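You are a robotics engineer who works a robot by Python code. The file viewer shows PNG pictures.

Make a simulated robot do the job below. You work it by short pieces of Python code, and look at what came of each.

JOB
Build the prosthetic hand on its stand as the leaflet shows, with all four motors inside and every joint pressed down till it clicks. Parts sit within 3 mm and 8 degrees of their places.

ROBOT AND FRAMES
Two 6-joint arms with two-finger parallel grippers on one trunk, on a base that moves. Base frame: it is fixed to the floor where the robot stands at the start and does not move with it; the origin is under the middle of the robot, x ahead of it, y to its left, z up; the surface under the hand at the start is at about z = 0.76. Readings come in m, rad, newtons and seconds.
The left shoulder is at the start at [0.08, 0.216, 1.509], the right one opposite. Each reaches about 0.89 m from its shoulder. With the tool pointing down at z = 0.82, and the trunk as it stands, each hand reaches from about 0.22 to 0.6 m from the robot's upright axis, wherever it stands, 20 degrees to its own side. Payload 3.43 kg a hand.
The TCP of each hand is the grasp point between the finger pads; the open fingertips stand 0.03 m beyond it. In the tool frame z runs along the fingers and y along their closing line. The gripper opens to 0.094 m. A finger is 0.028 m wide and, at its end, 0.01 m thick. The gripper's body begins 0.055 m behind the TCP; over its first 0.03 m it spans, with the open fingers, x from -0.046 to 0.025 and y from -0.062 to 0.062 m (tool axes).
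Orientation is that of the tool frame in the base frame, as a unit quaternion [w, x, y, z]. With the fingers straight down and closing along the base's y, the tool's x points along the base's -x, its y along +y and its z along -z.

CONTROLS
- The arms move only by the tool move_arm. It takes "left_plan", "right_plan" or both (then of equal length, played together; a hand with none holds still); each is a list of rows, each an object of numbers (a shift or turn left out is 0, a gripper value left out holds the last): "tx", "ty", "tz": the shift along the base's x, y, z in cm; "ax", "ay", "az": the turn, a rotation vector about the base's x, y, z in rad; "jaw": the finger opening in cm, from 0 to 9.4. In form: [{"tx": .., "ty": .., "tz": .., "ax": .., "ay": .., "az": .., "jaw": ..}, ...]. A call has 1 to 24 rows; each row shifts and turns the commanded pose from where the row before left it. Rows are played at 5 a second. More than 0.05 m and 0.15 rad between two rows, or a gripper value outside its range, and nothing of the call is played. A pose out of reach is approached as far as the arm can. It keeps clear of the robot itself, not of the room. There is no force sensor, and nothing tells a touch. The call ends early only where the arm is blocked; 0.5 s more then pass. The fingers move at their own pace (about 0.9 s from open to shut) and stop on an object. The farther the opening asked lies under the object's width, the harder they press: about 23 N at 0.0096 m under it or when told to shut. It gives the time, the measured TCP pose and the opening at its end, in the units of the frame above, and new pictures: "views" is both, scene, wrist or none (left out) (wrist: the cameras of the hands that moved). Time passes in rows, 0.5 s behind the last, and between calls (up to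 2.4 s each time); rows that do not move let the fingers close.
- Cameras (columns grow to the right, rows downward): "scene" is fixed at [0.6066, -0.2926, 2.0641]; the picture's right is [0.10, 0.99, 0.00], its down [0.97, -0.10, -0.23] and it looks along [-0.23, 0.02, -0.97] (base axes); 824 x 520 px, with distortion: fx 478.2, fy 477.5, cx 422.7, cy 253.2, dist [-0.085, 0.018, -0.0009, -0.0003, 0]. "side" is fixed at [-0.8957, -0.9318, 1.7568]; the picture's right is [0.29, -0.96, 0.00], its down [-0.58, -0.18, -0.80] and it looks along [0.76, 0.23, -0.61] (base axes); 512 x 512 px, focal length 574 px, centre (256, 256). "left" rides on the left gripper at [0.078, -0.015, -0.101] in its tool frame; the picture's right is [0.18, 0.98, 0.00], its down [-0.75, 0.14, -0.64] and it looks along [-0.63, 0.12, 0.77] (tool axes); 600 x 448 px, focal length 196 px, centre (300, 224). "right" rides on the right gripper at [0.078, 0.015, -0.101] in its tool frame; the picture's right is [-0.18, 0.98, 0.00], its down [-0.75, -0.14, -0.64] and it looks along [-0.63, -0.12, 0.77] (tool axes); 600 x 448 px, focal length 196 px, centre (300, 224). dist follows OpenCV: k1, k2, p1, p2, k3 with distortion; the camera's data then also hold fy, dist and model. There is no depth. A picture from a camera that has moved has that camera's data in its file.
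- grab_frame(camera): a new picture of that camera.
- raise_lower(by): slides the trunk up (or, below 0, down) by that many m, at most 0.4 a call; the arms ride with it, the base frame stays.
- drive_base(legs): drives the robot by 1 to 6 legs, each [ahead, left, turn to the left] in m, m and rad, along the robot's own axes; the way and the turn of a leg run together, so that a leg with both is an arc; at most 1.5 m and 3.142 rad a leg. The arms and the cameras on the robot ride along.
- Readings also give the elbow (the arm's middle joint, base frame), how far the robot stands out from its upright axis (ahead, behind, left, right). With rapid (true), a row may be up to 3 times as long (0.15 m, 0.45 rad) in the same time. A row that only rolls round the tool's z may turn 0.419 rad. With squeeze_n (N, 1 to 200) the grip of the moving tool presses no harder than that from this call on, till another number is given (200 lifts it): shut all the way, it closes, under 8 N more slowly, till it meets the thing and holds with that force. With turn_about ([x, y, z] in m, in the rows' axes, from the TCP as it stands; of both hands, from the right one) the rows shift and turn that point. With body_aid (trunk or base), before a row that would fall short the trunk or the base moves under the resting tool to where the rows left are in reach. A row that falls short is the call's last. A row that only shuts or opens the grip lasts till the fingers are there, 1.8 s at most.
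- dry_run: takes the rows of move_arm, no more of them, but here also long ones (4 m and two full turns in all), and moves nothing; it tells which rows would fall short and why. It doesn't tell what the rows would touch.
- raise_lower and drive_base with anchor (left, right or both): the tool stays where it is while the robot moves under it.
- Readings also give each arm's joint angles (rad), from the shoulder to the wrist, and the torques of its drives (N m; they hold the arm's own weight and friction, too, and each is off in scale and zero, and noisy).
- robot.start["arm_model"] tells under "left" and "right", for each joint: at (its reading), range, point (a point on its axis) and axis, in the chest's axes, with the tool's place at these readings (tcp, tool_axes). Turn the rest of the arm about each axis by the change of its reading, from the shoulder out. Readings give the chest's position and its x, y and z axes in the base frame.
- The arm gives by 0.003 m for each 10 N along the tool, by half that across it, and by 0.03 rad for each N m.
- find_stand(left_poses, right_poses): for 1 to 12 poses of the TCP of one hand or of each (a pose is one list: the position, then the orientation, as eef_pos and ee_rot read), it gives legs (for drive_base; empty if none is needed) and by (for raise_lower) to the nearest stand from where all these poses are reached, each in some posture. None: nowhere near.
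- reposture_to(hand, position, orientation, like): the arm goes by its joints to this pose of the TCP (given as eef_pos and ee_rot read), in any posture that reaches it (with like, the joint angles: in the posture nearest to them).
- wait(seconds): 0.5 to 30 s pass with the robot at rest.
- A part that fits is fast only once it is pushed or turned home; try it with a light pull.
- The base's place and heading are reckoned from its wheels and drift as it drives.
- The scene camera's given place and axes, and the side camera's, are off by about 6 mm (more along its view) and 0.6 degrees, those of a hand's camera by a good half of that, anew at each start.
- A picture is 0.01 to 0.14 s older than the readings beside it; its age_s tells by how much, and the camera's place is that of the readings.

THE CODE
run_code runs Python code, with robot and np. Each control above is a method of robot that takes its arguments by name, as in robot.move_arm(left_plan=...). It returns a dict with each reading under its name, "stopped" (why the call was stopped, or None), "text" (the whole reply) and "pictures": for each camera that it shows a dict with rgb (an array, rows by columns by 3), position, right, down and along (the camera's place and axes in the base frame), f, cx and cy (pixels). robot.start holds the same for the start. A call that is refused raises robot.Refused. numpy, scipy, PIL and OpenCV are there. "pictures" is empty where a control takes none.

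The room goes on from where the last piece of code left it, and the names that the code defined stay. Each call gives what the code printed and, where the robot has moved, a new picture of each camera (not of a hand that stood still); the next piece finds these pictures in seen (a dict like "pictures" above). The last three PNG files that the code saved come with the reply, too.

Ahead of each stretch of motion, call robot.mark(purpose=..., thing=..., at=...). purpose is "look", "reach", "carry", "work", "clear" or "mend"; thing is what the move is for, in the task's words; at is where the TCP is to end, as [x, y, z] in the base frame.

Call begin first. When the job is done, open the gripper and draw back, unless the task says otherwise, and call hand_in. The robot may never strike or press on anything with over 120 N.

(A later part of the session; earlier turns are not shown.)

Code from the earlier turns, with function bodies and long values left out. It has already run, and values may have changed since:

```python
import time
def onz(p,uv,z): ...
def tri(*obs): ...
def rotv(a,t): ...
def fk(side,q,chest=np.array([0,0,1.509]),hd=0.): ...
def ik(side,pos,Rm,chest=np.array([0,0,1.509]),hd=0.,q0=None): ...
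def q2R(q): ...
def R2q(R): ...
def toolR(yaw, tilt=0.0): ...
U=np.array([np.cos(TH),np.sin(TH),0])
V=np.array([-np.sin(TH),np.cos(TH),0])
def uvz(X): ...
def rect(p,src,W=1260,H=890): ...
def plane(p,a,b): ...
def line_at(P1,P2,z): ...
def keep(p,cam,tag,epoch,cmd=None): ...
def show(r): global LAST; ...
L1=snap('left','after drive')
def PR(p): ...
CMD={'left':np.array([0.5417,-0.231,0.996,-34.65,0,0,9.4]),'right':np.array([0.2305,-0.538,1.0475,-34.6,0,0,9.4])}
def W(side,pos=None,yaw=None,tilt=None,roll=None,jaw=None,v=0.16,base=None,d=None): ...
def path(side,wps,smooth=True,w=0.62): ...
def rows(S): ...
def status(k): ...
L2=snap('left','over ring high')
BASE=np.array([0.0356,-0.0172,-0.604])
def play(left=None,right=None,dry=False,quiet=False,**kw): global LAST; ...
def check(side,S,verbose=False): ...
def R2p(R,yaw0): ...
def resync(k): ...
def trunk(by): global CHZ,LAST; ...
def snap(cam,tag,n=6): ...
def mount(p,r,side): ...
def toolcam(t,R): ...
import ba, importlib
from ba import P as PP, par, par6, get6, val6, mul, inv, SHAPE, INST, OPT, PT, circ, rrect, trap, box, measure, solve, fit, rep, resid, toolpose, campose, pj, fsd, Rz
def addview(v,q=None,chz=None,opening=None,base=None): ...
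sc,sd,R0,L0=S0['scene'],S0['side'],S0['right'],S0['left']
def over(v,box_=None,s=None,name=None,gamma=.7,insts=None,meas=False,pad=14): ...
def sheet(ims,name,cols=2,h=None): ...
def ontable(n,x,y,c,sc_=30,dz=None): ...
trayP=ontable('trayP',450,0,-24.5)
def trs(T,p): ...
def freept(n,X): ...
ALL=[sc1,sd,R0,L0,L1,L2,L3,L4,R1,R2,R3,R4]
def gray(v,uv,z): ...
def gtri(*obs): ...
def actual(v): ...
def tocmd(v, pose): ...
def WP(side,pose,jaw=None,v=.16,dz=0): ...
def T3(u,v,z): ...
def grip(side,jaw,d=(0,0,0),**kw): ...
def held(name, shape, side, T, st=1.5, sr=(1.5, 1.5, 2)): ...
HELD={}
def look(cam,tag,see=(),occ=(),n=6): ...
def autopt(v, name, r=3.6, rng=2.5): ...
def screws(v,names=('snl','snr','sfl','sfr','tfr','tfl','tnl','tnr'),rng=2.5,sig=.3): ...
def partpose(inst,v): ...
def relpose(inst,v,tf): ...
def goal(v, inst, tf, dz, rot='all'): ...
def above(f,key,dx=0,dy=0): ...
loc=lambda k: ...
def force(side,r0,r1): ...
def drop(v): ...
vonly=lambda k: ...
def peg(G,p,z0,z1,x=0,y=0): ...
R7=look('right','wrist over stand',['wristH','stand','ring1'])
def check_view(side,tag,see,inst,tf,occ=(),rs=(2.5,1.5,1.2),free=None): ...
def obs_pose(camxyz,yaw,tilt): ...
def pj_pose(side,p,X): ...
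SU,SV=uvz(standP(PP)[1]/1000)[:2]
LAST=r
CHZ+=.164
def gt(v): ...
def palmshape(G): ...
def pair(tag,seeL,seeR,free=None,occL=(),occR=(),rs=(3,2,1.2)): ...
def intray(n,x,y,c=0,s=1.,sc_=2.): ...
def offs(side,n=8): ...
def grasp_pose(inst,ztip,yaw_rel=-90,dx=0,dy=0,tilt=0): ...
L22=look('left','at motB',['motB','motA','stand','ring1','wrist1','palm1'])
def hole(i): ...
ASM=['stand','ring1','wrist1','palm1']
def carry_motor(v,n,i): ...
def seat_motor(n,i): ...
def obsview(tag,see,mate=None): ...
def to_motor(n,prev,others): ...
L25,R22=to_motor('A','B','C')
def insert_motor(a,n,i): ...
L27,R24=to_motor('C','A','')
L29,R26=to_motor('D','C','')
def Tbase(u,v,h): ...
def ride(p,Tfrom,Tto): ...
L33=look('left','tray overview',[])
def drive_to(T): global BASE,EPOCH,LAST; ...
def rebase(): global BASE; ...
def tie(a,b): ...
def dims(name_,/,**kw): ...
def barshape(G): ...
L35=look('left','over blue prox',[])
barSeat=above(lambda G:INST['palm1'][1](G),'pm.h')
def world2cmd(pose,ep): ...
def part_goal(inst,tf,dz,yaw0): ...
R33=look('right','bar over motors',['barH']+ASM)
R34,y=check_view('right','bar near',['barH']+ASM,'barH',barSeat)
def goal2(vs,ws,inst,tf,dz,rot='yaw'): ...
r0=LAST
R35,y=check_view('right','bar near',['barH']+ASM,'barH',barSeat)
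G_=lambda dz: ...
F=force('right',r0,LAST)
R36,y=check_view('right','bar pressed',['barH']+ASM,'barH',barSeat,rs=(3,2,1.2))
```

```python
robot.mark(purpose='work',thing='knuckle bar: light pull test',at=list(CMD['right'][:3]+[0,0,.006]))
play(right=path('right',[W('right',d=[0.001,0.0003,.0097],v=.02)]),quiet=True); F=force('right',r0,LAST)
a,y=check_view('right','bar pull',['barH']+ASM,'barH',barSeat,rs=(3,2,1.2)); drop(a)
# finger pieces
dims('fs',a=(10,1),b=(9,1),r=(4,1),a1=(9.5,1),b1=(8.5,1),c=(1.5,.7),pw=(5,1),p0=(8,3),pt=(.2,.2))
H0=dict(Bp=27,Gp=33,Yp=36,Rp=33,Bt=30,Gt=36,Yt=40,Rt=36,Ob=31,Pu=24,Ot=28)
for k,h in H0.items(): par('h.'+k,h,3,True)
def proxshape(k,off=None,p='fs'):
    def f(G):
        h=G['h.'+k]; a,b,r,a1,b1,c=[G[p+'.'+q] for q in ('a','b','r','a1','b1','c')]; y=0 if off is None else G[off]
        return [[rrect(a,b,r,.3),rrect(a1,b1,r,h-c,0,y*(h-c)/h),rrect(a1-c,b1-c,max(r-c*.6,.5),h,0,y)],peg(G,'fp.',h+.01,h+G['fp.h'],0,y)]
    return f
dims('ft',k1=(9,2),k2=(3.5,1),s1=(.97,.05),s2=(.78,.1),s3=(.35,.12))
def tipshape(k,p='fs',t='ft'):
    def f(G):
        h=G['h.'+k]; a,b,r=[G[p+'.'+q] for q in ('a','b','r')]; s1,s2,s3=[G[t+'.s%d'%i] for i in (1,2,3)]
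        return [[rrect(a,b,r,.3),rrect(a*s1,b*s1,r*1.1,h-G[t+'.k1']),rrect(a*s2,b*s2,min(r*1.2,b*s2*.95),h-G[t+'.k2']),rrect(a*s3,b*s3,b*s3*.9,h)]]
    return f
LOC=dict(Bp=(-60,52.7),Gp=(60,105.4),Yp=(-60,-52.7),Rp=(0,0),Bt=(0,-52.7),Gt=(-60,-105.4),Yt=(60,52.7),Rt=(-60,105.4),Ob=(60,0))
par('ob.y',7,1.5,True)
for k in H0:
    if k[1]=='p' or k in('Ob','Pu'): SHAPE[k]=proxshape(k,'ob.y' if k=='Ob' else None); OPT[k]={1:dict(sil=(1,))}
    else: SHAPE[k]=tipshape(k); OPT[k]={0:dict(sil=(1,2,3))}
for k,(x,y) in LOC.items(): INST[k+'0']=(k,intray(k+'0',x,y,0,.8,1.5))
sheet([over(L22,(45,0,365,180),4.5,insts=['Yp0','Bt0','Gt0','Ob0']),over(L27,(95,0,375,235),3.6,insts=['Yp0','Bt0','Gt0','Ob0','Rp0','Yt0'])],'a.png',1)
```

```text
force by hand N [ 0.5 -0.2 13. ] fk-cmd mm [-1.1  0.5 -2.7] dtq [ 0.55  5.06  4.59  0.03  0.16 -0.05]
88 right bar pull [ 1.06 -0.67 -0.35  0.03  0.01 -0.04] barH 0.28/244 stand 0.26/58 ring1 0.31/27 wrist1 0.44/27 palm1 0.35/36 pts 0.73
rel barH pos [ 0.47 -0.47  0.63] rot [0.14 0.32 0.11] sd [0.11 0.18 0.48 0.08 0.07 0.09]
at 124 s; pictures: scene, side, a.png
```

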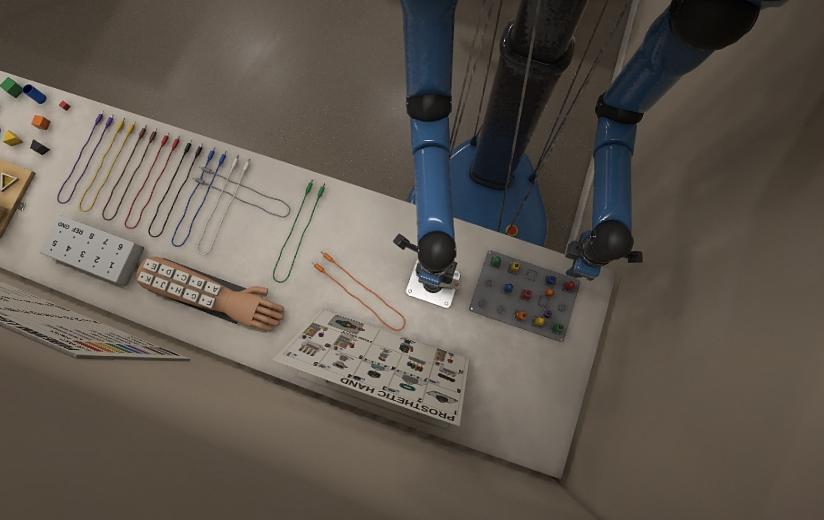

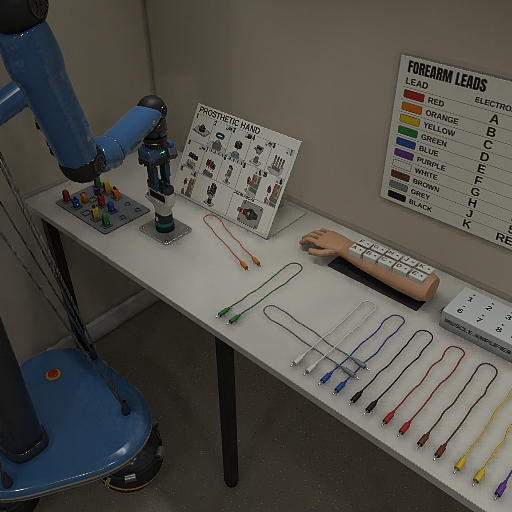

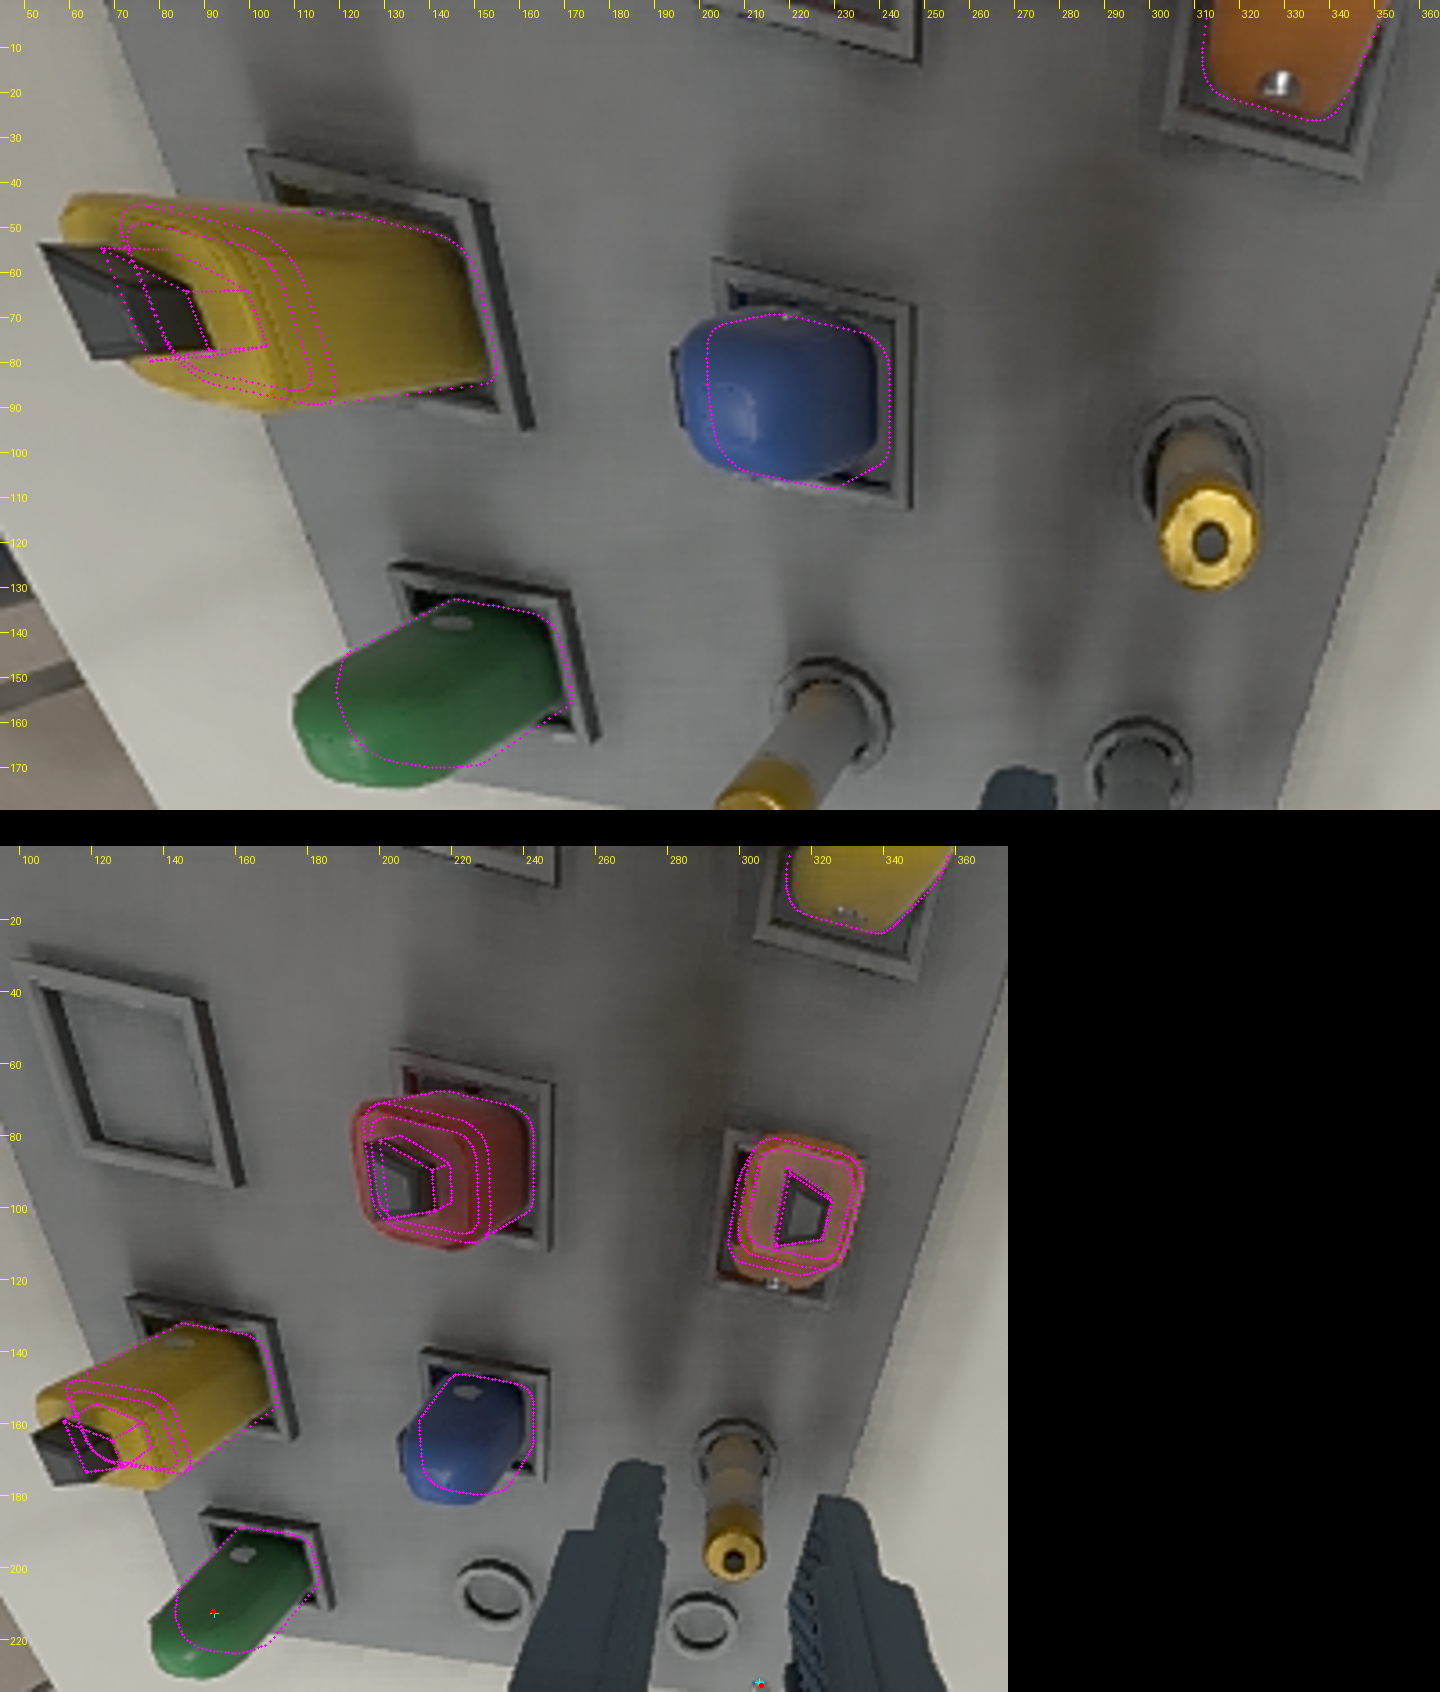

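```python
L27['pts'].pop('tnr',None)
for k,h in dict(Bp=30,Gp=38,Yp=42,Rp=37,Bt=33,Gt=41,Yt=43,Rt=40,Ob=32,Pu=24,Ot=28).items(): par('h.'+k,h,3,True)
dims('ft',x1=(-1.5,1.5),x2=(-2.5,1.5),x3=(-3,1.5)); par('fs.x1',0,1,True)
dims('ts',a=(10,1),b=(9,1),r=(4,1),a1=(9.5,1),b1=(8.5,1),c=(1.5,.7),x1=(0,1)); dims('tt',k1=(9,2),k2=(3.5,1),s1=(.97,.05),s2=(.78,.1),s3=(.35,.12),x1=(0,1.5),x2=(0,1.5),x3=(0,1.5))
def proxshape(k,off=None,p='fs'):
    def f(G):
        h=G['h.'+k]; a,b,r,a1,b1,c,x=[G[p+'.'+q] for q in ('a','b','r','a1','b1','c','x1')]; y=0 if off is None else G[off]
        return [[rrect(a,b,r,.3),rrect(a1,b1,r,h-c,x,y*(h-c)/h),rrect(a1-c,b1-c,max(r-c*.6,.5),h,x,y)],peg(G,'fp.',h+.01,h+G['fp.h'],x,y)]
    return f
def tipshape(k,p='fs',t='ft'):
    def f(G):
        h=G['h.'+k]; a,b,r=[G[p+'.'+q] for q in ('a','b','r')]; s1,s2,s3=[G[t+'.s%d'%i] for i in (1,2,3)]; x1,x2,x3=[G[t+'.x%d'%i] for i in (1,2,3)]
        return [[rrect(a,b,r,.3),rrect(a*s1,b*s1,r*1.1,h-G[t+'.k1'],x1),rrect(a*s2,b*s2,min(r*1.2,b*s2*.95),h-G[t+'.k2'],x2),rrect(a*s3,b*s3,b*s3*.9,h,x3)]]
    return f
par('pu.y',0,1.5,True)
for k in H0:
    if k[1]=='p': SHAPE[k]=proxshape(k)
    elif k in('Ob','Pu'): SHAPE[k]=proxshape(k,'ob.y' if k=='Ob' else 'pu.y','ts')
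    else: SHAPE[k]=tipshape(k,*(('ts','tt') if k=='Ot' else ('fs','ft')))
dims('ne',a=(14,1),b=(13,1),w=(2.2,.5),h=(3,.7),px=(60,.3),py=(52.7,.3))
def nests(G):
    o=[]; a,b,w,h=[G['ne.'+q] for q in 'abwh']
    for k,(x,y) in LOC.items():
        x=round(x/60)*G['ne.px']; y=round(y/52.7)*G['ne.py']; B=lambda d,z:box(x-a+d,x+a-d,y-b+d,y+b-d,z)
        o.append([B(w,0),B(0,0),B(0,h),B(w,h),B(w,0)])
    return o
SHAPE['nests']=nests; OPT['nests']={i:dict(cap=(0,0),no=(0,1,4),nov=(0,1,2,3)) for i in range(9)}
INST['nests']=('nests',lambda G,v=None:mul(trayP(G),(np.eye(3),np.array([0,0,G['tr.hp']]))))
INST['Pu0']=('Pu',intray('Pu0',30.3,69.2,-50,4,40)); INST['Ot0']=('Ot',intray('Ot0',-24,58,-90,4,40))
PARTS=[k+'0' for k in LOC]
TV=[R0,L0,L1,L2,L22,L25,L27,L29,L33,L35,R7]
for v in TV: v['see']=[s for s in v['see'] if s not in PARTS+['nests']]+PARTS+['nests']; v['occ']=['Pu0','Ot0']
isp=lambda k:k.split('.')[0] in ['h','fs','ft','ts','tt','ne','ob','pu']+PARTS
t0=time.time(); fit(TV,free=isp,rs=(5,3.5,2.5,1.8)); print(time.time()-t0); rep('h.','fs','ft','ts','ne','ob',*PARTS)
sheet([over(L22,(45,20,265,180),3.3,insts=PARTS+['nests']),over(L29,(195,130,395,240),4,insts=PARTS+['nests']),over(L33,(220,30,360,135),5.2,insts=PARTS+['Pu0','Ot0']),over(L0,(180,10,320,125),5,insts=PARTS+['Pu0','Ot0'])],'a.png',2)
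```

```text
14.859037160873413
h. Bp=31.03(0.29) Gp=40.80(0.08) Yp=43.20(0.08) Rp=38.90(0.11) Bt=37.58(0.68) Gt=45.62(0.68) Yt=49.75(0.68) Rt=43.53(0.70) Ob=32.82(0.12) Pu=24.00(0.00) Ot=28.00(0.00)
fs .a=11.17(0.04) .b=9.33(0.04) .r=4.51(0.09) .a1=8.65(0.03) .b1=8.21(0.03) .c=0.05(0.03) .pw=5.00(0.00) .p0=8.00(0.00) .pt=0.20(0.00) .x1=0.12(0.07)
ft .k1=7.92(0.69) .k2=2.69(0.67) .s1=0.82(0.01) .s2=0.68(0.02) .s3=0.45(0.08) .x1=-1.62(0.09) .x2=-0.95(0.16) .x3=-1.16(0.73)
ts .a=10.11(0.08) .b=9.45(0.13) .r=3.99(0.18) .a1=9.54(0.06) .b1=7.80(0.06) .c=-0.04(0.05) .x1=-0.96(0.10)
ne .a=12.48(0.03) .b=12.06(0.03) .w=0.48(0.03) .h=3.52(0.06) .px=59.65(0.03) .py=52.34(0.02)
ob .y=7.83(0.13)
Bp0 .x=-60.19(0.09) .y=52.24(0.07) .c=0.46(0.87)
Gp0 .x=59.93(0.07) .y=105.03(0.05) .c=-0.18(0.61)
Yp0 .x=-60.05(0.07) .y=-52.55(0.03) .c=-0.94(0.33)
Rp0 .x=-0.28(0.07) .y=-0.09(0.03) .c=-1.60(0.45)
Bt0 .x=-0.31(0.06) .y=-51.98(0.06) .c=0.05(0.61)
Gt0 .x=-58.78(0.13) .y=-104.94(0.10) .c=0.65(1.02)
Yt0 .x=61.07(0.10) .y=52.97(0.08) .c=1.44(0.86)
Rt0 .x=-59.17(0.10) .y=105.06(0.09) .c=0.96(0.99)
Ob0 .x=60.89(0.07) .y=-0.89(0.12) .c=0.40(0.38)
at 124 s; pictures: a.png
```

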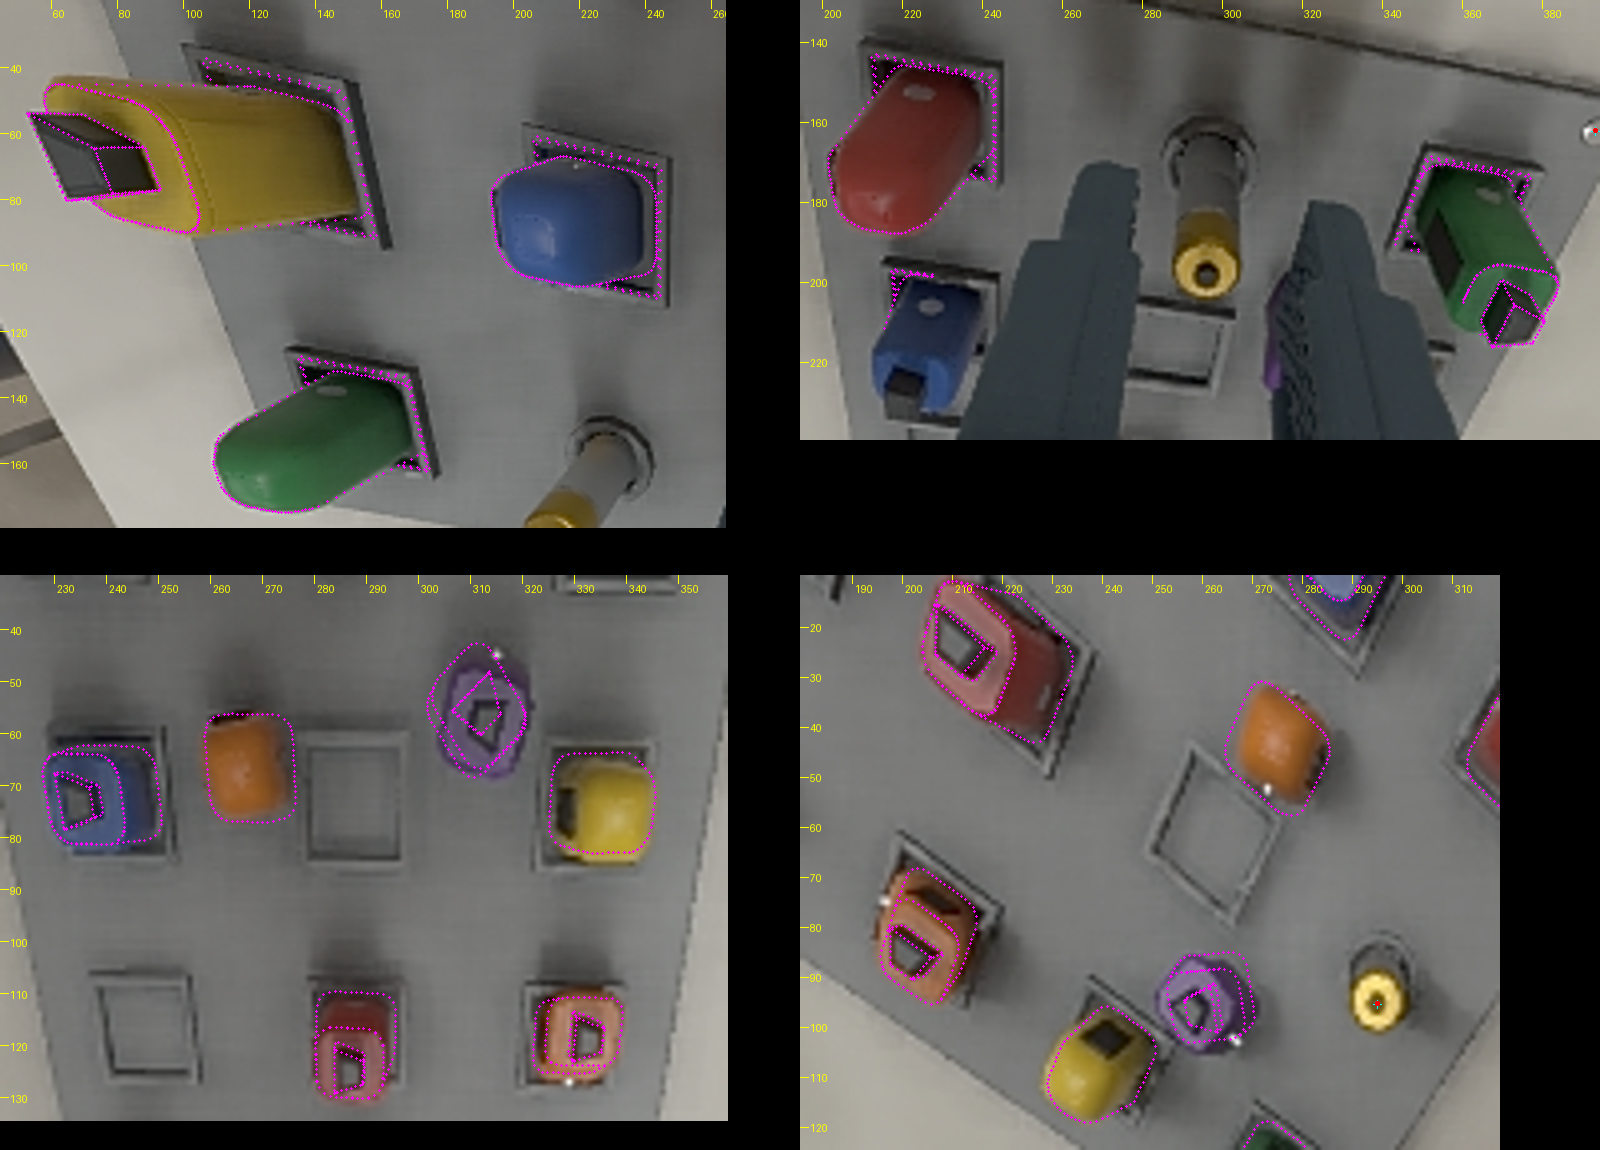

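```python
src=open('ba.py').read()
m=src[src.index('def measure('):src.index('SIG=.7')]
m=m.replace("        pk=np.zeros_like(g,bool)","""        opt=OPT.get(INST[inst][0],{})
        if any(q.get('chroma') for q in opt.values()):
            ends=np.cumsum([l.shape[0]*l.shape[1] for l in verts(P,inst,v)]); li=np.searchsorted(ends,s['i'],side='right')
            ch=np.array([bool(opt.get(k,{}).get('chroma')) for k in range(len(ends))])[li]
            pc=pr-pr.mean(2,keepdims=True); gc=np.linalg.norm(gaussian_filter1d(pc,1.6,axis=1,order=1,mode='nearest'),axis=2)*4
            g=np.where(ch[:,None],gc,g)
        pk=np.zeros_like(g,bool)""")
exec(m,ba.__dict__); measure=ba.measure
for k in H0:
    OPT[k]={0:dict(chroma=1,smooth=1),1:dict(sil=(1,))}
dims('ne',a=(14.6,.5),b=(14,.5),w=(2.1,.15),h=(3,.4),px=(60,.3),py=(52.7,.3))
dims('fs',a=(10,.7),b=(9.3,.7),r=(4.5,1),a1=(9.7,.7),b1=(9,.7),c=(1.5,.3),x1=(0,.3)); dims('ts',a=(10,.7),b=(9.3,.7),r=(4.5,1),a1=(9.7,.7),b1=(9,.7),c=(1.5,.3),x1=(0,.3))
dims('ft',k1=(10,1),k2=(3.5,.5),s1=(.93,.05),s2=(.74,.1),s3=(.35,.08),x1=(-1.2,1),x2=(-1.5,1),x3=(-1.5,1))
dims('tt',k1=(10,1),k2=(3.5,.5),s1=(.93,.05),s2=(.74,.1),s3=(.35,.08),x1=(0,1),x2=(0,1),x3=(0,1))
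for k,(x,y) in LOC.items(): intray(k+'0',x,y,0,.5,1.)
intray('Pu0',31,68.5,170,4,30); intray('Ot0',-25,58,-85,4,30); par('h.Pu',26,3,True); par('h.Ot',30,3,True)
PARTS+=['Pu0','Ot0']
for v in TV: v['see']+=['Pu0','Ot0']; v['occ']=[]
isp=lambda k:k.split('.')[0] in ['h','fs','ft','ts','tt','ne','ob','pu']+PARTS
fit(TV,free=isp,rs=(3,2,1.5)); fit(TV,free=lambda k:isp(k) or k[0]=='v' or k.startswith('ep4'),rs=(1.5,1.2)); rep('h.','fs','ft','ts','tt','ne','ob','pu','fp',*PARTS)
sheet([over(L22,(45,20,265,180),3.3,insts=PARTS+['nests']),over(R0,(500,40,600,150),4.8,insts=PARTS),over(L33,(250,35,350,95),7.5,insts=PARTS),over(L0,(235,25,305,120),5.5,insts=PARTS)],'a.png',2)
```

```text
h. Bp=31.15(0.34) Gp=40.54(0.14) Yp=42.82(0.14) Rp=38.75(0.19) Bt=36.88(0.48) Gt=44.25(0.53) Yt=48.84(0.49) Rt=43.26(0.52) Ob=32.70(0.17) Pu=26.49(0.35) Ot=30.84(0.97)
fs .a=8.94(0.06) .b=9.07(0.05) .r=4.18(0.13) .a1=9.10(0.06) .b1=8.88(0.05) .c=1.12(0.12) .pw=5.00(0.00) .p0=8.00(0.00) .pt=0.20(0.00) .x1=-0.03(0.08)
ft .k1=10.26(0.57) .k2=3.41(0.40) .s1=0.95(0.01) .s2=0.82(0.01) .s3=0.43(0.06) .x1=-0.12(0.11) .x2=-0.29(0.12) .x3=-1.67(0.61)
ts .a=9.13(0.08) .b=8.70(0.12) .r=5.07(0.21) .a1=9.46(0.09) .b1=9.50(0.08) .c=1.53(0.20) .x1=-0.08(0.11)
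tt .k1=10.19(0.89) .k2=3.43(0.48) .s1=0.93(0.02) .s2=0.76(0.05) .s3=0.35(0.08) .x1=0.06(0.30) .x2=-0.30(0.62) .x3=0.00(1.00)
ne .a=14.22(0.03) .b=13.31(0.03) .w=1.82(0.03) .h=0.64(0.09) .px=60.15(0.04) .py=52.64(0.03)
ob .y=7.43(0.14)
pu .y=1.36(0.61)
fp .d=7.17(0.00) .w=10.02(0.00) .n=5.34(0.00) .c=0.02(0.00) .x=0.21(0.00) .h=8.59(0.00)
Bp0 .x=-60.20(0.13) .y=52.47(0.12) .c=0.44(0.85)
Gp0 .x=59.90(0.10) .y=105.01(0.09) .c=0.06(0.65)
Yp0 .x=-60.28(0.10) .y=-52.78(0.06) .c=-0.83(0.38)
Rp0 .x=-0.16(0.08) .y=-0.22(0.05) .c=0.12(0.51)
Bt0 .x=-1.03(0.10) .y=-51.75(0.10) .c=0.07(0.75)
Gt0 .x=-60.16(0.20) .y=-105.37(0.21) .c=0.23(0.95)
Yt0 .x=60.00(0.09) .y=52.40(0.08) .c=-0.64(0.74)
Rt0 .x=-60.16(0.12) .y=105.06(0.12) .c=0.29(0.87)
Ob0 .x=59.82(0.08) .y=-0.56(0.13) .c=0.10(0.45)
Pu0 .x=31.14(0.19) .y=69.24(0.58) .c=167.77(1.61)
Ot0 .x=-25.66(0.11) .y=58.65(0.20) .c=-79.43(2.28)
at 124 s; pictures: a.png
```

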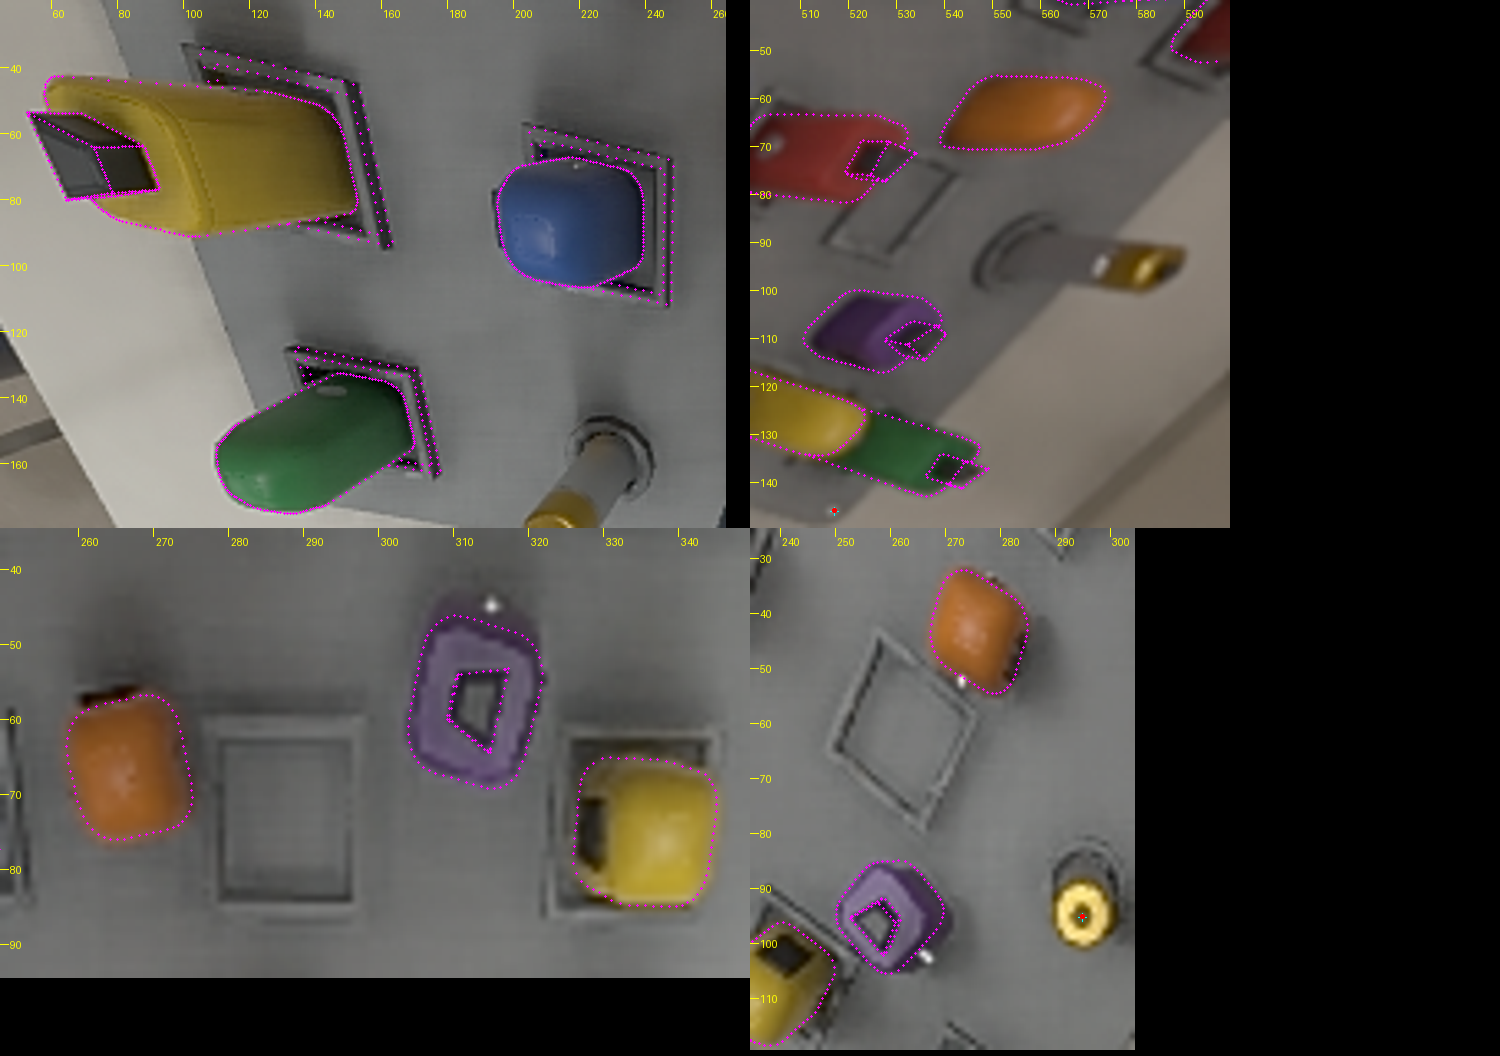

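```python
for v in TV: v['see'].remove('nests'); v['obs'].pop('nests',None)
par('pu.y',4,2,True); intray('Pu0',31.7,72,168,3,10); par('fp.x',0,.1,True)
fit(TV,free=lambda k:isp(k) or k[0]=='v' or k.startswith('ep4'),rs=(2,1.5)); rep('pu','Pu0','ts','ep4')
INST['bar1']=('bar',lambda G,v=None:mul(barSeat(G),get6(G,'bar1'))); par6('bar1',(.4,.4,.6),(.2,.2,.4))
ASM[:]=['stand','ring1','wrist1','palm1','bar1']
OB=obs_pose(T3(.262,-.215,.972),-24.8+13,48); print(uvz(OB[:3]))
print(pj_pose('right',OB,[T3(SU,SV+dv,z)*1000 for dv,z in ((0,.8),(-.034,.924),(.034,.924),(.068,.86),(.072,.95),(.011,1.016))]).round())
g=world2cmd(grasp_pose('Bp0',14,dy=2),4); print(g)
SR=path('right',[W('right',d=[0,0,.035],v=.1),W('right',T3(.44,-.17,.985),yaw=30,tilt=20,jaw=3.5,v=.15),WP('right',OB,2.0,.15)])
SL=path('left',[WP('left',g,3.2,.1,dz=.04),WP('left',g,3.2,.05)])
play(SL,SR,dry=True); print(fk('right',ik('right',OB[:3],PR(OB),np.array([BASE[0],BASE[1],CHZ]),BASE[2])[0],np.array([BASE[0],BASE[1],CHZ]),BASE[2])[2]@np.c_[U,V,[0,0,1]])
```

```text
pu .y=4.39(0.51)
Pu0 .x=31.75(0.20) .y=72.20(0.49) .c=167.60(1.53)
ts .a=9.07(0.09) .b=8.56(0.12) .r=5.05(0.21) .a1=9.42(0.08) .b1=9.52(0.09) .c=1.51(0.20) .x1=0.04(0.11)
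ep4 .x=-3.95(0.73) .y=0.48(0.85) .z=-0.13(0.42) .a=0.00(0.03) .b=-0.00(0.03) .c=-0.14(0.08)
[ 0.3862 -0.2041  0.9634]
[[400.  64.]
 [390. 175.]
 [446. 169.]
 [464. 111.]
 [481. 188.]
 [442. 254.]]
[   0.4219    0.0807    0.8077 -113.7556    0.0039    0.0033]
left ok True margin 0.198 min elbow 1.41 q end [ 0.1005 -0.146   0.      1.4101  0.0001 -1.2644 -1.6653]
right ok True margin 0.243 min elbow 1.55 q end [ 0.1782 -0.5301  0.      1.9775  0.4562 -0.7019 -0.629 ]
16 rows
[[ 0.0805 -0.212   1.6096]
 [ 0.0806 -0.212   1.5077]
 [ 0.0264 -0.2028  1.4139]
 [-0.0685 -0.1869  1.1763]
 [ 0.0264 -0.2029  1.1271]
 [ 0.2377 -0.2382  1.1006]
 [ 0.2885 -0.2266  1.0538]]
at 124 s; pictures: none, as the robot has not moved
```

```python
OB=obs_pose(T3(.268,-.212,.972),-24.8+6,48)
robot.mark(purpose='clear',thing='knuckle bar',at=list(OB[:3]))
grip('right',4.4,quiet=True)
SR=path('right',[W('right',d=[0,0,.035],v=.1),W('right',T3(.44,-.17,.985),yaw=27,tilt=20,jaw=3.5,v=.15),WP('right',OB,2.0,.15)])
SL=path('left',[WP('left',g,3.2,.1,dz=.04),WP('left',g,3.2,.05)])
robot.mark(purpose='reach',thing='blue lower finger piece',at=list(g[:3]))
play(SL,SR)
OBSEP=204; par6('ep204',2.5,.3,v=val6('ep104'))
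R37=obsview('bar on',list(ASM)); fit([R37],free=lambda k:k.startswith('ep204'),rs=(4,3,2)); screws(R37,('snl','snr','sfl','sfr'),2,.6)
L36=look('left','at Bp',list(PARTS)); screws(L36); fit([L36],free=vonly,rs=(3,2,1.2))
def prune():
    # keep the adjustment light: thin out the repeated watching views
    for v in list(ALL):
        if v['cam']=='right' and v['epoch']==102 and 'over hole' in v['tag'] and v['id']>60: drop(v)
prune(); t0=time.time(); fit(ALL,rs=(1.5,1.2)); print(time.time()-t0); resid([R37,L36]); rep('bar1','br','fp','ep204','ep4','h.','fs','Bp0')
print('in tool',mul(inv(toolpose(PP,L36)),INST['Bp0'][1](PP))[1])
sheet([over(R37,(380,30,540,210),4.5),over(L36,(240,60,400,230),4.5)],'a.png')
```

```text
left t 130.3 cmd [   0.4219    0.0807    0.8077 -113.7556    0.0039    0.0033    3.2   ] err mm [ 4.   1.7 15.3] rot [-0.002 -0.037  0.004] open 0.0307 
   q [0.093, -0.166, 0.0, 1.475, -0.01, -1.278, -1.653] tq [-0.14, -2.86, -0.12, -4.55, 0.62, 0.11, 0.03] chest z 1.5084
right t 130.3 cmd [  0.2657  -0.361    0.9634 -18.8     48.       0.       2.    ] err mm [1.2 3.2 1.9] rot [-0.    -0.008  0.005] open 0.0206 
   q [0.133, -0.517, 0.0, 1.97, 0.286, -0.646, -0.384] tq [-0.59, 1.06, 0.38, 7.23, 0.17, 0.89, 0.08] chest z 1.5084
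38.32679796218872
89 right bar on [ 0.01 -0.05 -0.06 -0.05 -0.05  0.03] stand 0.31/106 ring1 0.24/71 wrist1 0.35/81 palm1 0.18/138 bar1 0.30/281 pts 1.09
90 left at Bp [-0.5   0.5   0.81  0.04 -0.09  0.1 ] Bp0 0.27/65 Gp0 0.17/102 Yt0 0.38/47 Rt0 0.26/42 Ob0 0.31/53 Pu0 0.24/68 Ot0 0.37/14 pts 0.22
bar1 .x=-0.39(0.30) .y=0.21(0.25) .z=-0.31(0.34) .a=-0.08(0.12) .b=-0.04(0.19) .c=0.48(0.24)
br .a=14.68(0.06) .b=45.65(0.10) .r=8.14(0.16) .h=20.96(0.33) .c=1.88(0.07) .z0=0.38(0.33)
fp .d=7.06(0.04) .w=9.84(0.06) .n=5.73(0.06) .c=-0.02(0.02) .x=0.08(0.03) .h=8.09(0.06)
ep204 .x=-2.22(1.67) .y=-1.21(1.56) .z=-2.33(0.89) .a=-0.07(0.09) .b=-0.37(0.11) .c=0.16(0.16)
ep4 .x=-4.47(0.61) .y=1.08(0.86) .z=0.17(0.38) .a=0.00(0.03) .b=-0.02(0.03) .c=-0.12(0.08)
h. Bp=30.35(0.29) Gp=40.38(0.17) Yp=43.27(0.20) Rp=38.71(0.23) Bt=37.01(0.49) Gt=44.36(0.55) Yt=48.72(0.45) Rt=43.48(0.53) Ob=32.39(0.18) Pu=26.38(0.22) Ot=30.10(0.94)
fs .a=9.01(0.06) .b=9.02(0.05) .r=4.17(0.12) .a1=9.06(0.06) .b1=8.87(0.05) .c=1.38(0.12) .pw=5.00(0.00) .p0=8.00(0.00) .pt=0.20(0.00) .x1=-0.02(0.09)
Bp0 .x=-60.18(0.14) .y=52.66(0.14) .c=0.71(0.73)
in tool [-3.4454 -5.0216 58.2683]
at 130 s; pictures: scene, right, left, side, a.png
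```

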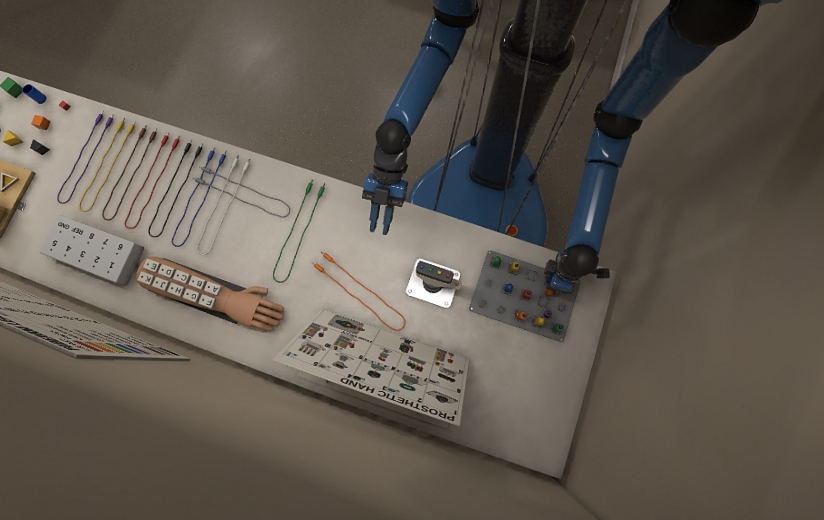

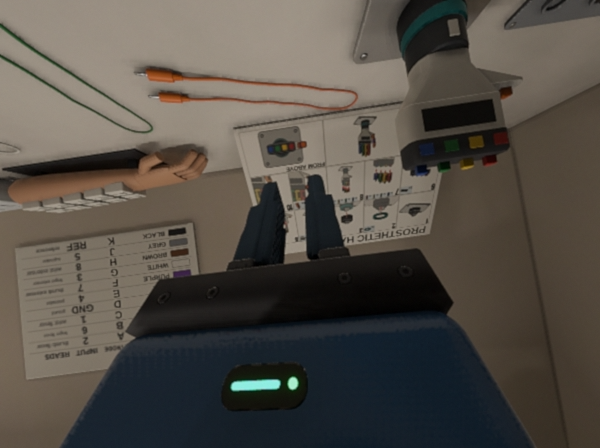

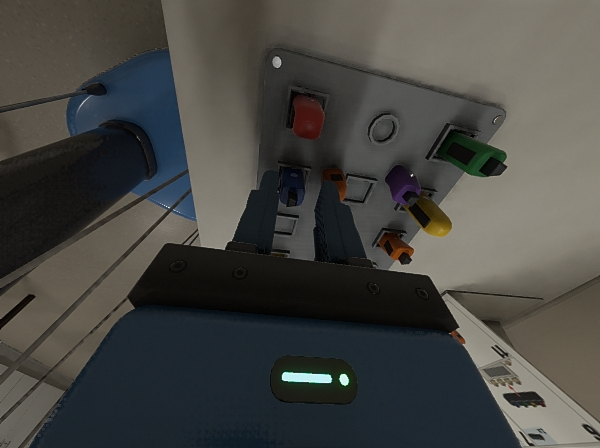

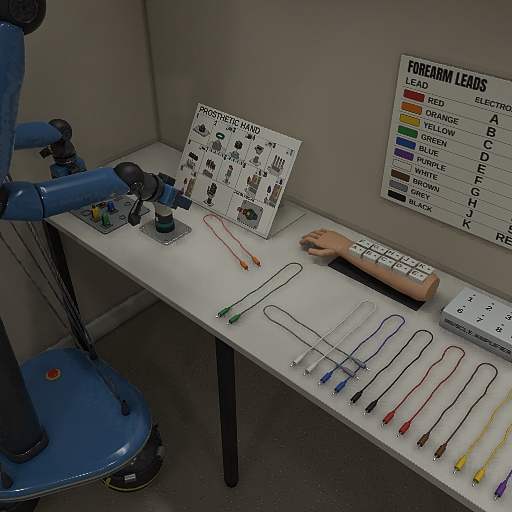

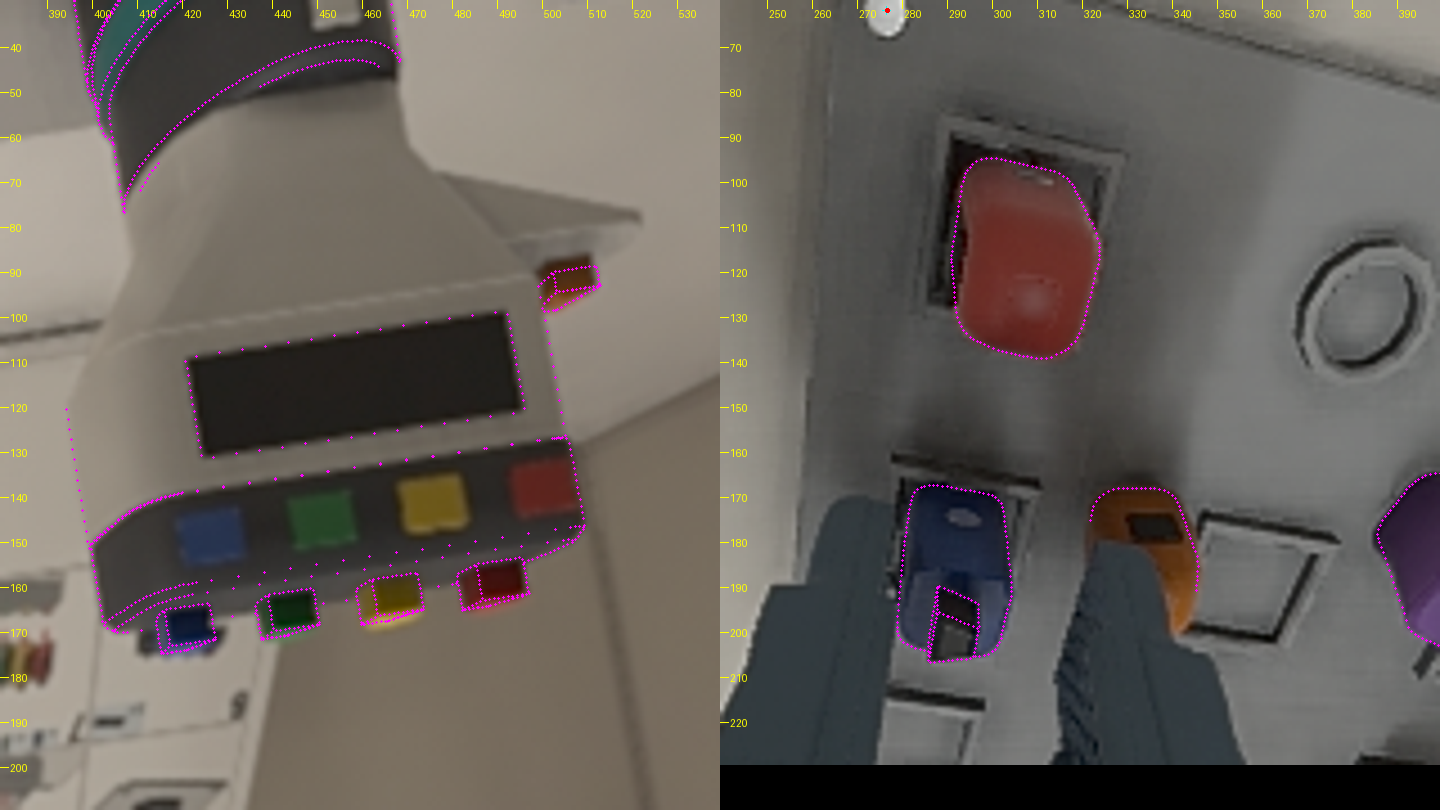

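```python
L36['loaded']=True
robot.mark(purpose='mend',thing='lift off the orange thumb tip',at=list(CMD['left'][:3]+[0,0,.024]))
play(left=path('left',[W('left',d=[0,0,.024],v=.04)]))
INST['Ot1']=('Ot',intray('Ot1',PP['Ot0.x'],PP['Ot0.y'],PP['Ot0.c'],3,10))
PARTS=[p if p!='Ot0' else 'Ot1' for p in PARTS]
L37=look('left','above Bp',list(PARTS)); screws(L37); fit([L37],free=lambda k:k[0]=='v' or k.startswith('Ot1'),rs=(3,2,1.2)); resid([L37]); rep('Ot0','Ot1')
print('in tool',mul(inv(toolpose(PP,L37)),INST['Bp0'][1](PP))[1],mul(inv(toolpose(PP,L37)),INST['Ot1'][1](PP))[1], L37['cmd'][:6]-actual(L37))
over(L37,(250,140,370,230),7,'a.png')
```

```text
left t 131.6 cmd [   0.4219    0.0807    0.8317 -113.7556    0.0039    0.0033    3.2   ] err mm [2.3 3.  0.4] rot [ 0.007  0.004 -0.001] open 0.0321 
   q [0.099, -0.168, 0.0, 1.51, -0.005, -1.349, -1.663] tq [0.23, 4.2, -0.13, 5.18, -0.1, -0.05, 0.19] chest z 1.5069
91 left above Bp [ 1.99  0.14 -0.67  0.01 -0.03  0.05] Bp0 0.25/71 Gp0 0.15/99 Yt0 0.38/46 Rt0 0.24/44 Ob0 0.31/69 Pu0 0.23/67 Ot1 0.27/19 pts 0.29
Ot0 .x=-25.60(0.00) .y=59.11(0.00) .c=-80.12(0.00)
Ot1 .x=-25.53(0.23) .y=59.37(0.32) .c=-80.78(5.98)
in tool [-3.9307 -0.3024 66.7566] [ 2.4756 34.4042 66.5567] [ 0.0025 -0.0009  0.0009  0.0902  0.2763 -0.377 ]
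at 132 s; pictures: scene, left, side, a.png
```

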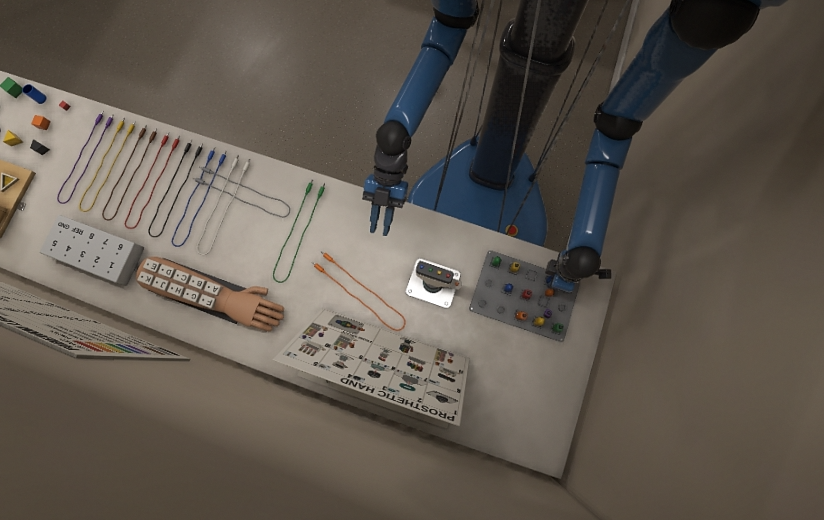

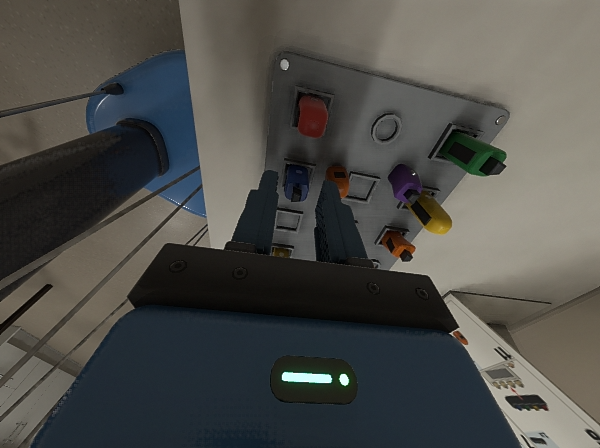

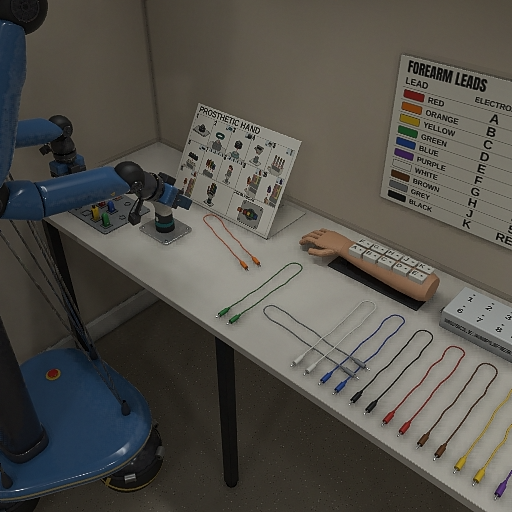

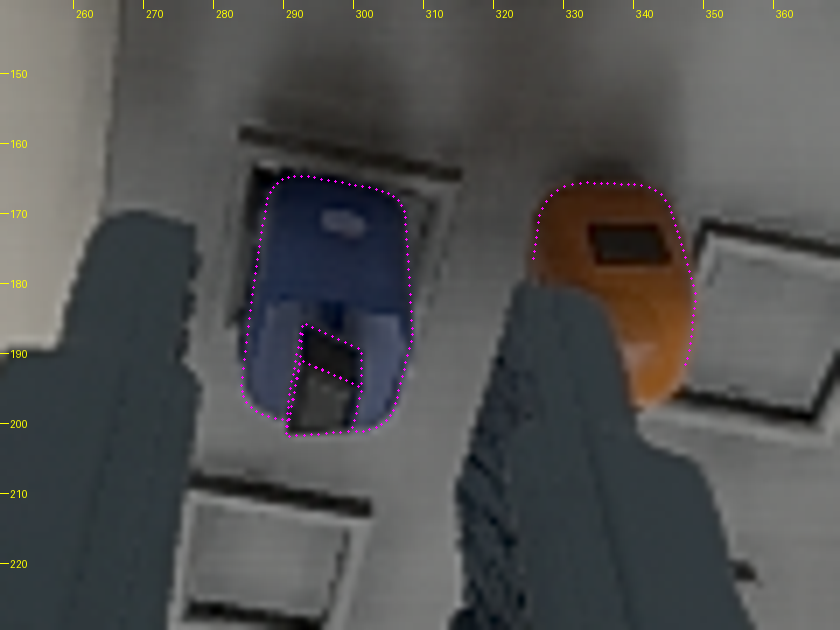

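```python
def surf(inst):
    o=[]
    for l in ba.verts(PP,inst,None):
        for a,b in zip(l[:-1],l[1:]):
            n=max(2,int(np.linalg.norm(a-b,axis=1).max()/2.5)+1)
            for t in np.linspace(0,1,n):
                r=a*(1-t)+b*t; nx=np.roll(r,-1,0); m=int(np.linalg.norm(nx-r,axis=1).max()/3)+1
                o+=[r+(nx-r)*s for s in np.arange(m)/m]
    return np.concatenate(o)
def dbox(X,lo,hi):
    d=np.maximum(np.array(lo)-X,X-np.array(hi)); return np.linalg.norm(np.maximum(d,0),axis=1)+np.minimum(d.max(1),0)
def clear(S,insts,off,hold=None,verbose=True):
    S=np.array([a+(b-a)*t for a,b in zip(S[:-1],S[1:]) for t in (.25,.5,.75,1)]); out={}
    for i in insts:
        X=surf(i); best=(99,'')
        for p in S:
            q=p[:6]-off; R=PR(q); Y=(X-q[:3]*1000)@R
            if np.linalg.norm(Y,axis=1).min()>230: continue
            o=(p[6]*10 if hold is None else 18)/2; A=Y.copy(); A[:,1]=abs(A[:,1])
            c=[(dbox(A,[-14,o,14],[14,o+11,30]).min(),'tip'),(dbox(A,[-14,o,-55],[14,o+21,14]).min(),'finger'),(dbox(Y,[-46,-62,-85],[25,62,-55]).min(),'body'),(dbox(Y,[-80,-62,-200],[45,62,-85]).min(),'back'),(np.linalg.norm(Y-[78,-15,-101],axis=1).min()-28,'cam')]
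            if hold is not None and hold[1]!=i:
                Th=HELD[hold[0]](PP); Z=(Y-Th[1])@Th[0]; c.append((dbox(Z,[-9,-9,0],[9,9,PP['h.'+hold[0][:2]]]).min(),'held'))
            best=min(best,min(c))
        if best[0]<15: out[i]=(round(float(best[0]),1),best[1])
    if verbose: print('clearance',out)
    return min([v[0] for v in out.values()]+[15])
OFF=L37['cmd'][:6]-actual(L37)
g=grasp_pose('Bp0',17,dy=2,dx=-.4)+OFF
S=path('left',[WP('left',g,2.25,.01,dz=.016),WP('left',g,2.25,.02)]); S[1:,6]=2.25
assert clear(S,PARTS,OFF)>1.2
robot.mark(purpose='reach',thing='blue lower finger piece',at=list(g[:3])); r0=LAST
play(left=S); F=force('left',r0,LAST)
L38=look('left','at Bp',list(PARTS)); screws(L38); fit([L38],free=vonly,rs=(3,2,1.2)); resid([L38])
print('in tool',mul(inv(toolpose(PP,L38)),INST['Bp0'][1](PP))[1],mul(inv(toolpose(PP,L38)),INST['Ot1'][1](PP))[1])
over(L38,(250,140,370,230),6,'a.png')
```

```text
clearance {'Bp0': (1.8, 'tip'), 'Ot1': (2.9, 'finger')}
left t 133.5 cmd [   0.4202    0.0797    0.8119 -113.5484    0.2763   -0.377     2.25  ] err mm [2.1 1.2 0.3] rot [ 0.005  0.    -0.002] open 0.0228 
   q [0.096, -0.157, 0.0, 1.436, 0.002, -1.274, -1.662] tq [0.49, 4.26, -0.14, 5.17, -0.09, 0.08, 0.12] chest z 1.5085
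force by hand N [ 0.6 -0.1 -0.8] fk-cmd mm [ 0.2 -0.2  0.3] dtq [ 0.26  0.06 -0.01  0.01  0.13 -0.07]
92 left at Bp [ 2.25  0.38 -0.83  0.01  0.07  0.08] Bp0 0.31/61 Gp0 0.17/114 Yt0 0.44/47 Rt0 0.31/44 Ob0 0.48/26 Pu0 0.26/86 Ot1 0.34/19 pts 0.30
in tool [-1.5714 -0.3651 47.6376] [ 4.8279 34.343  47.7766]
at 134 s; pictures: scene, left, side, a.png
```

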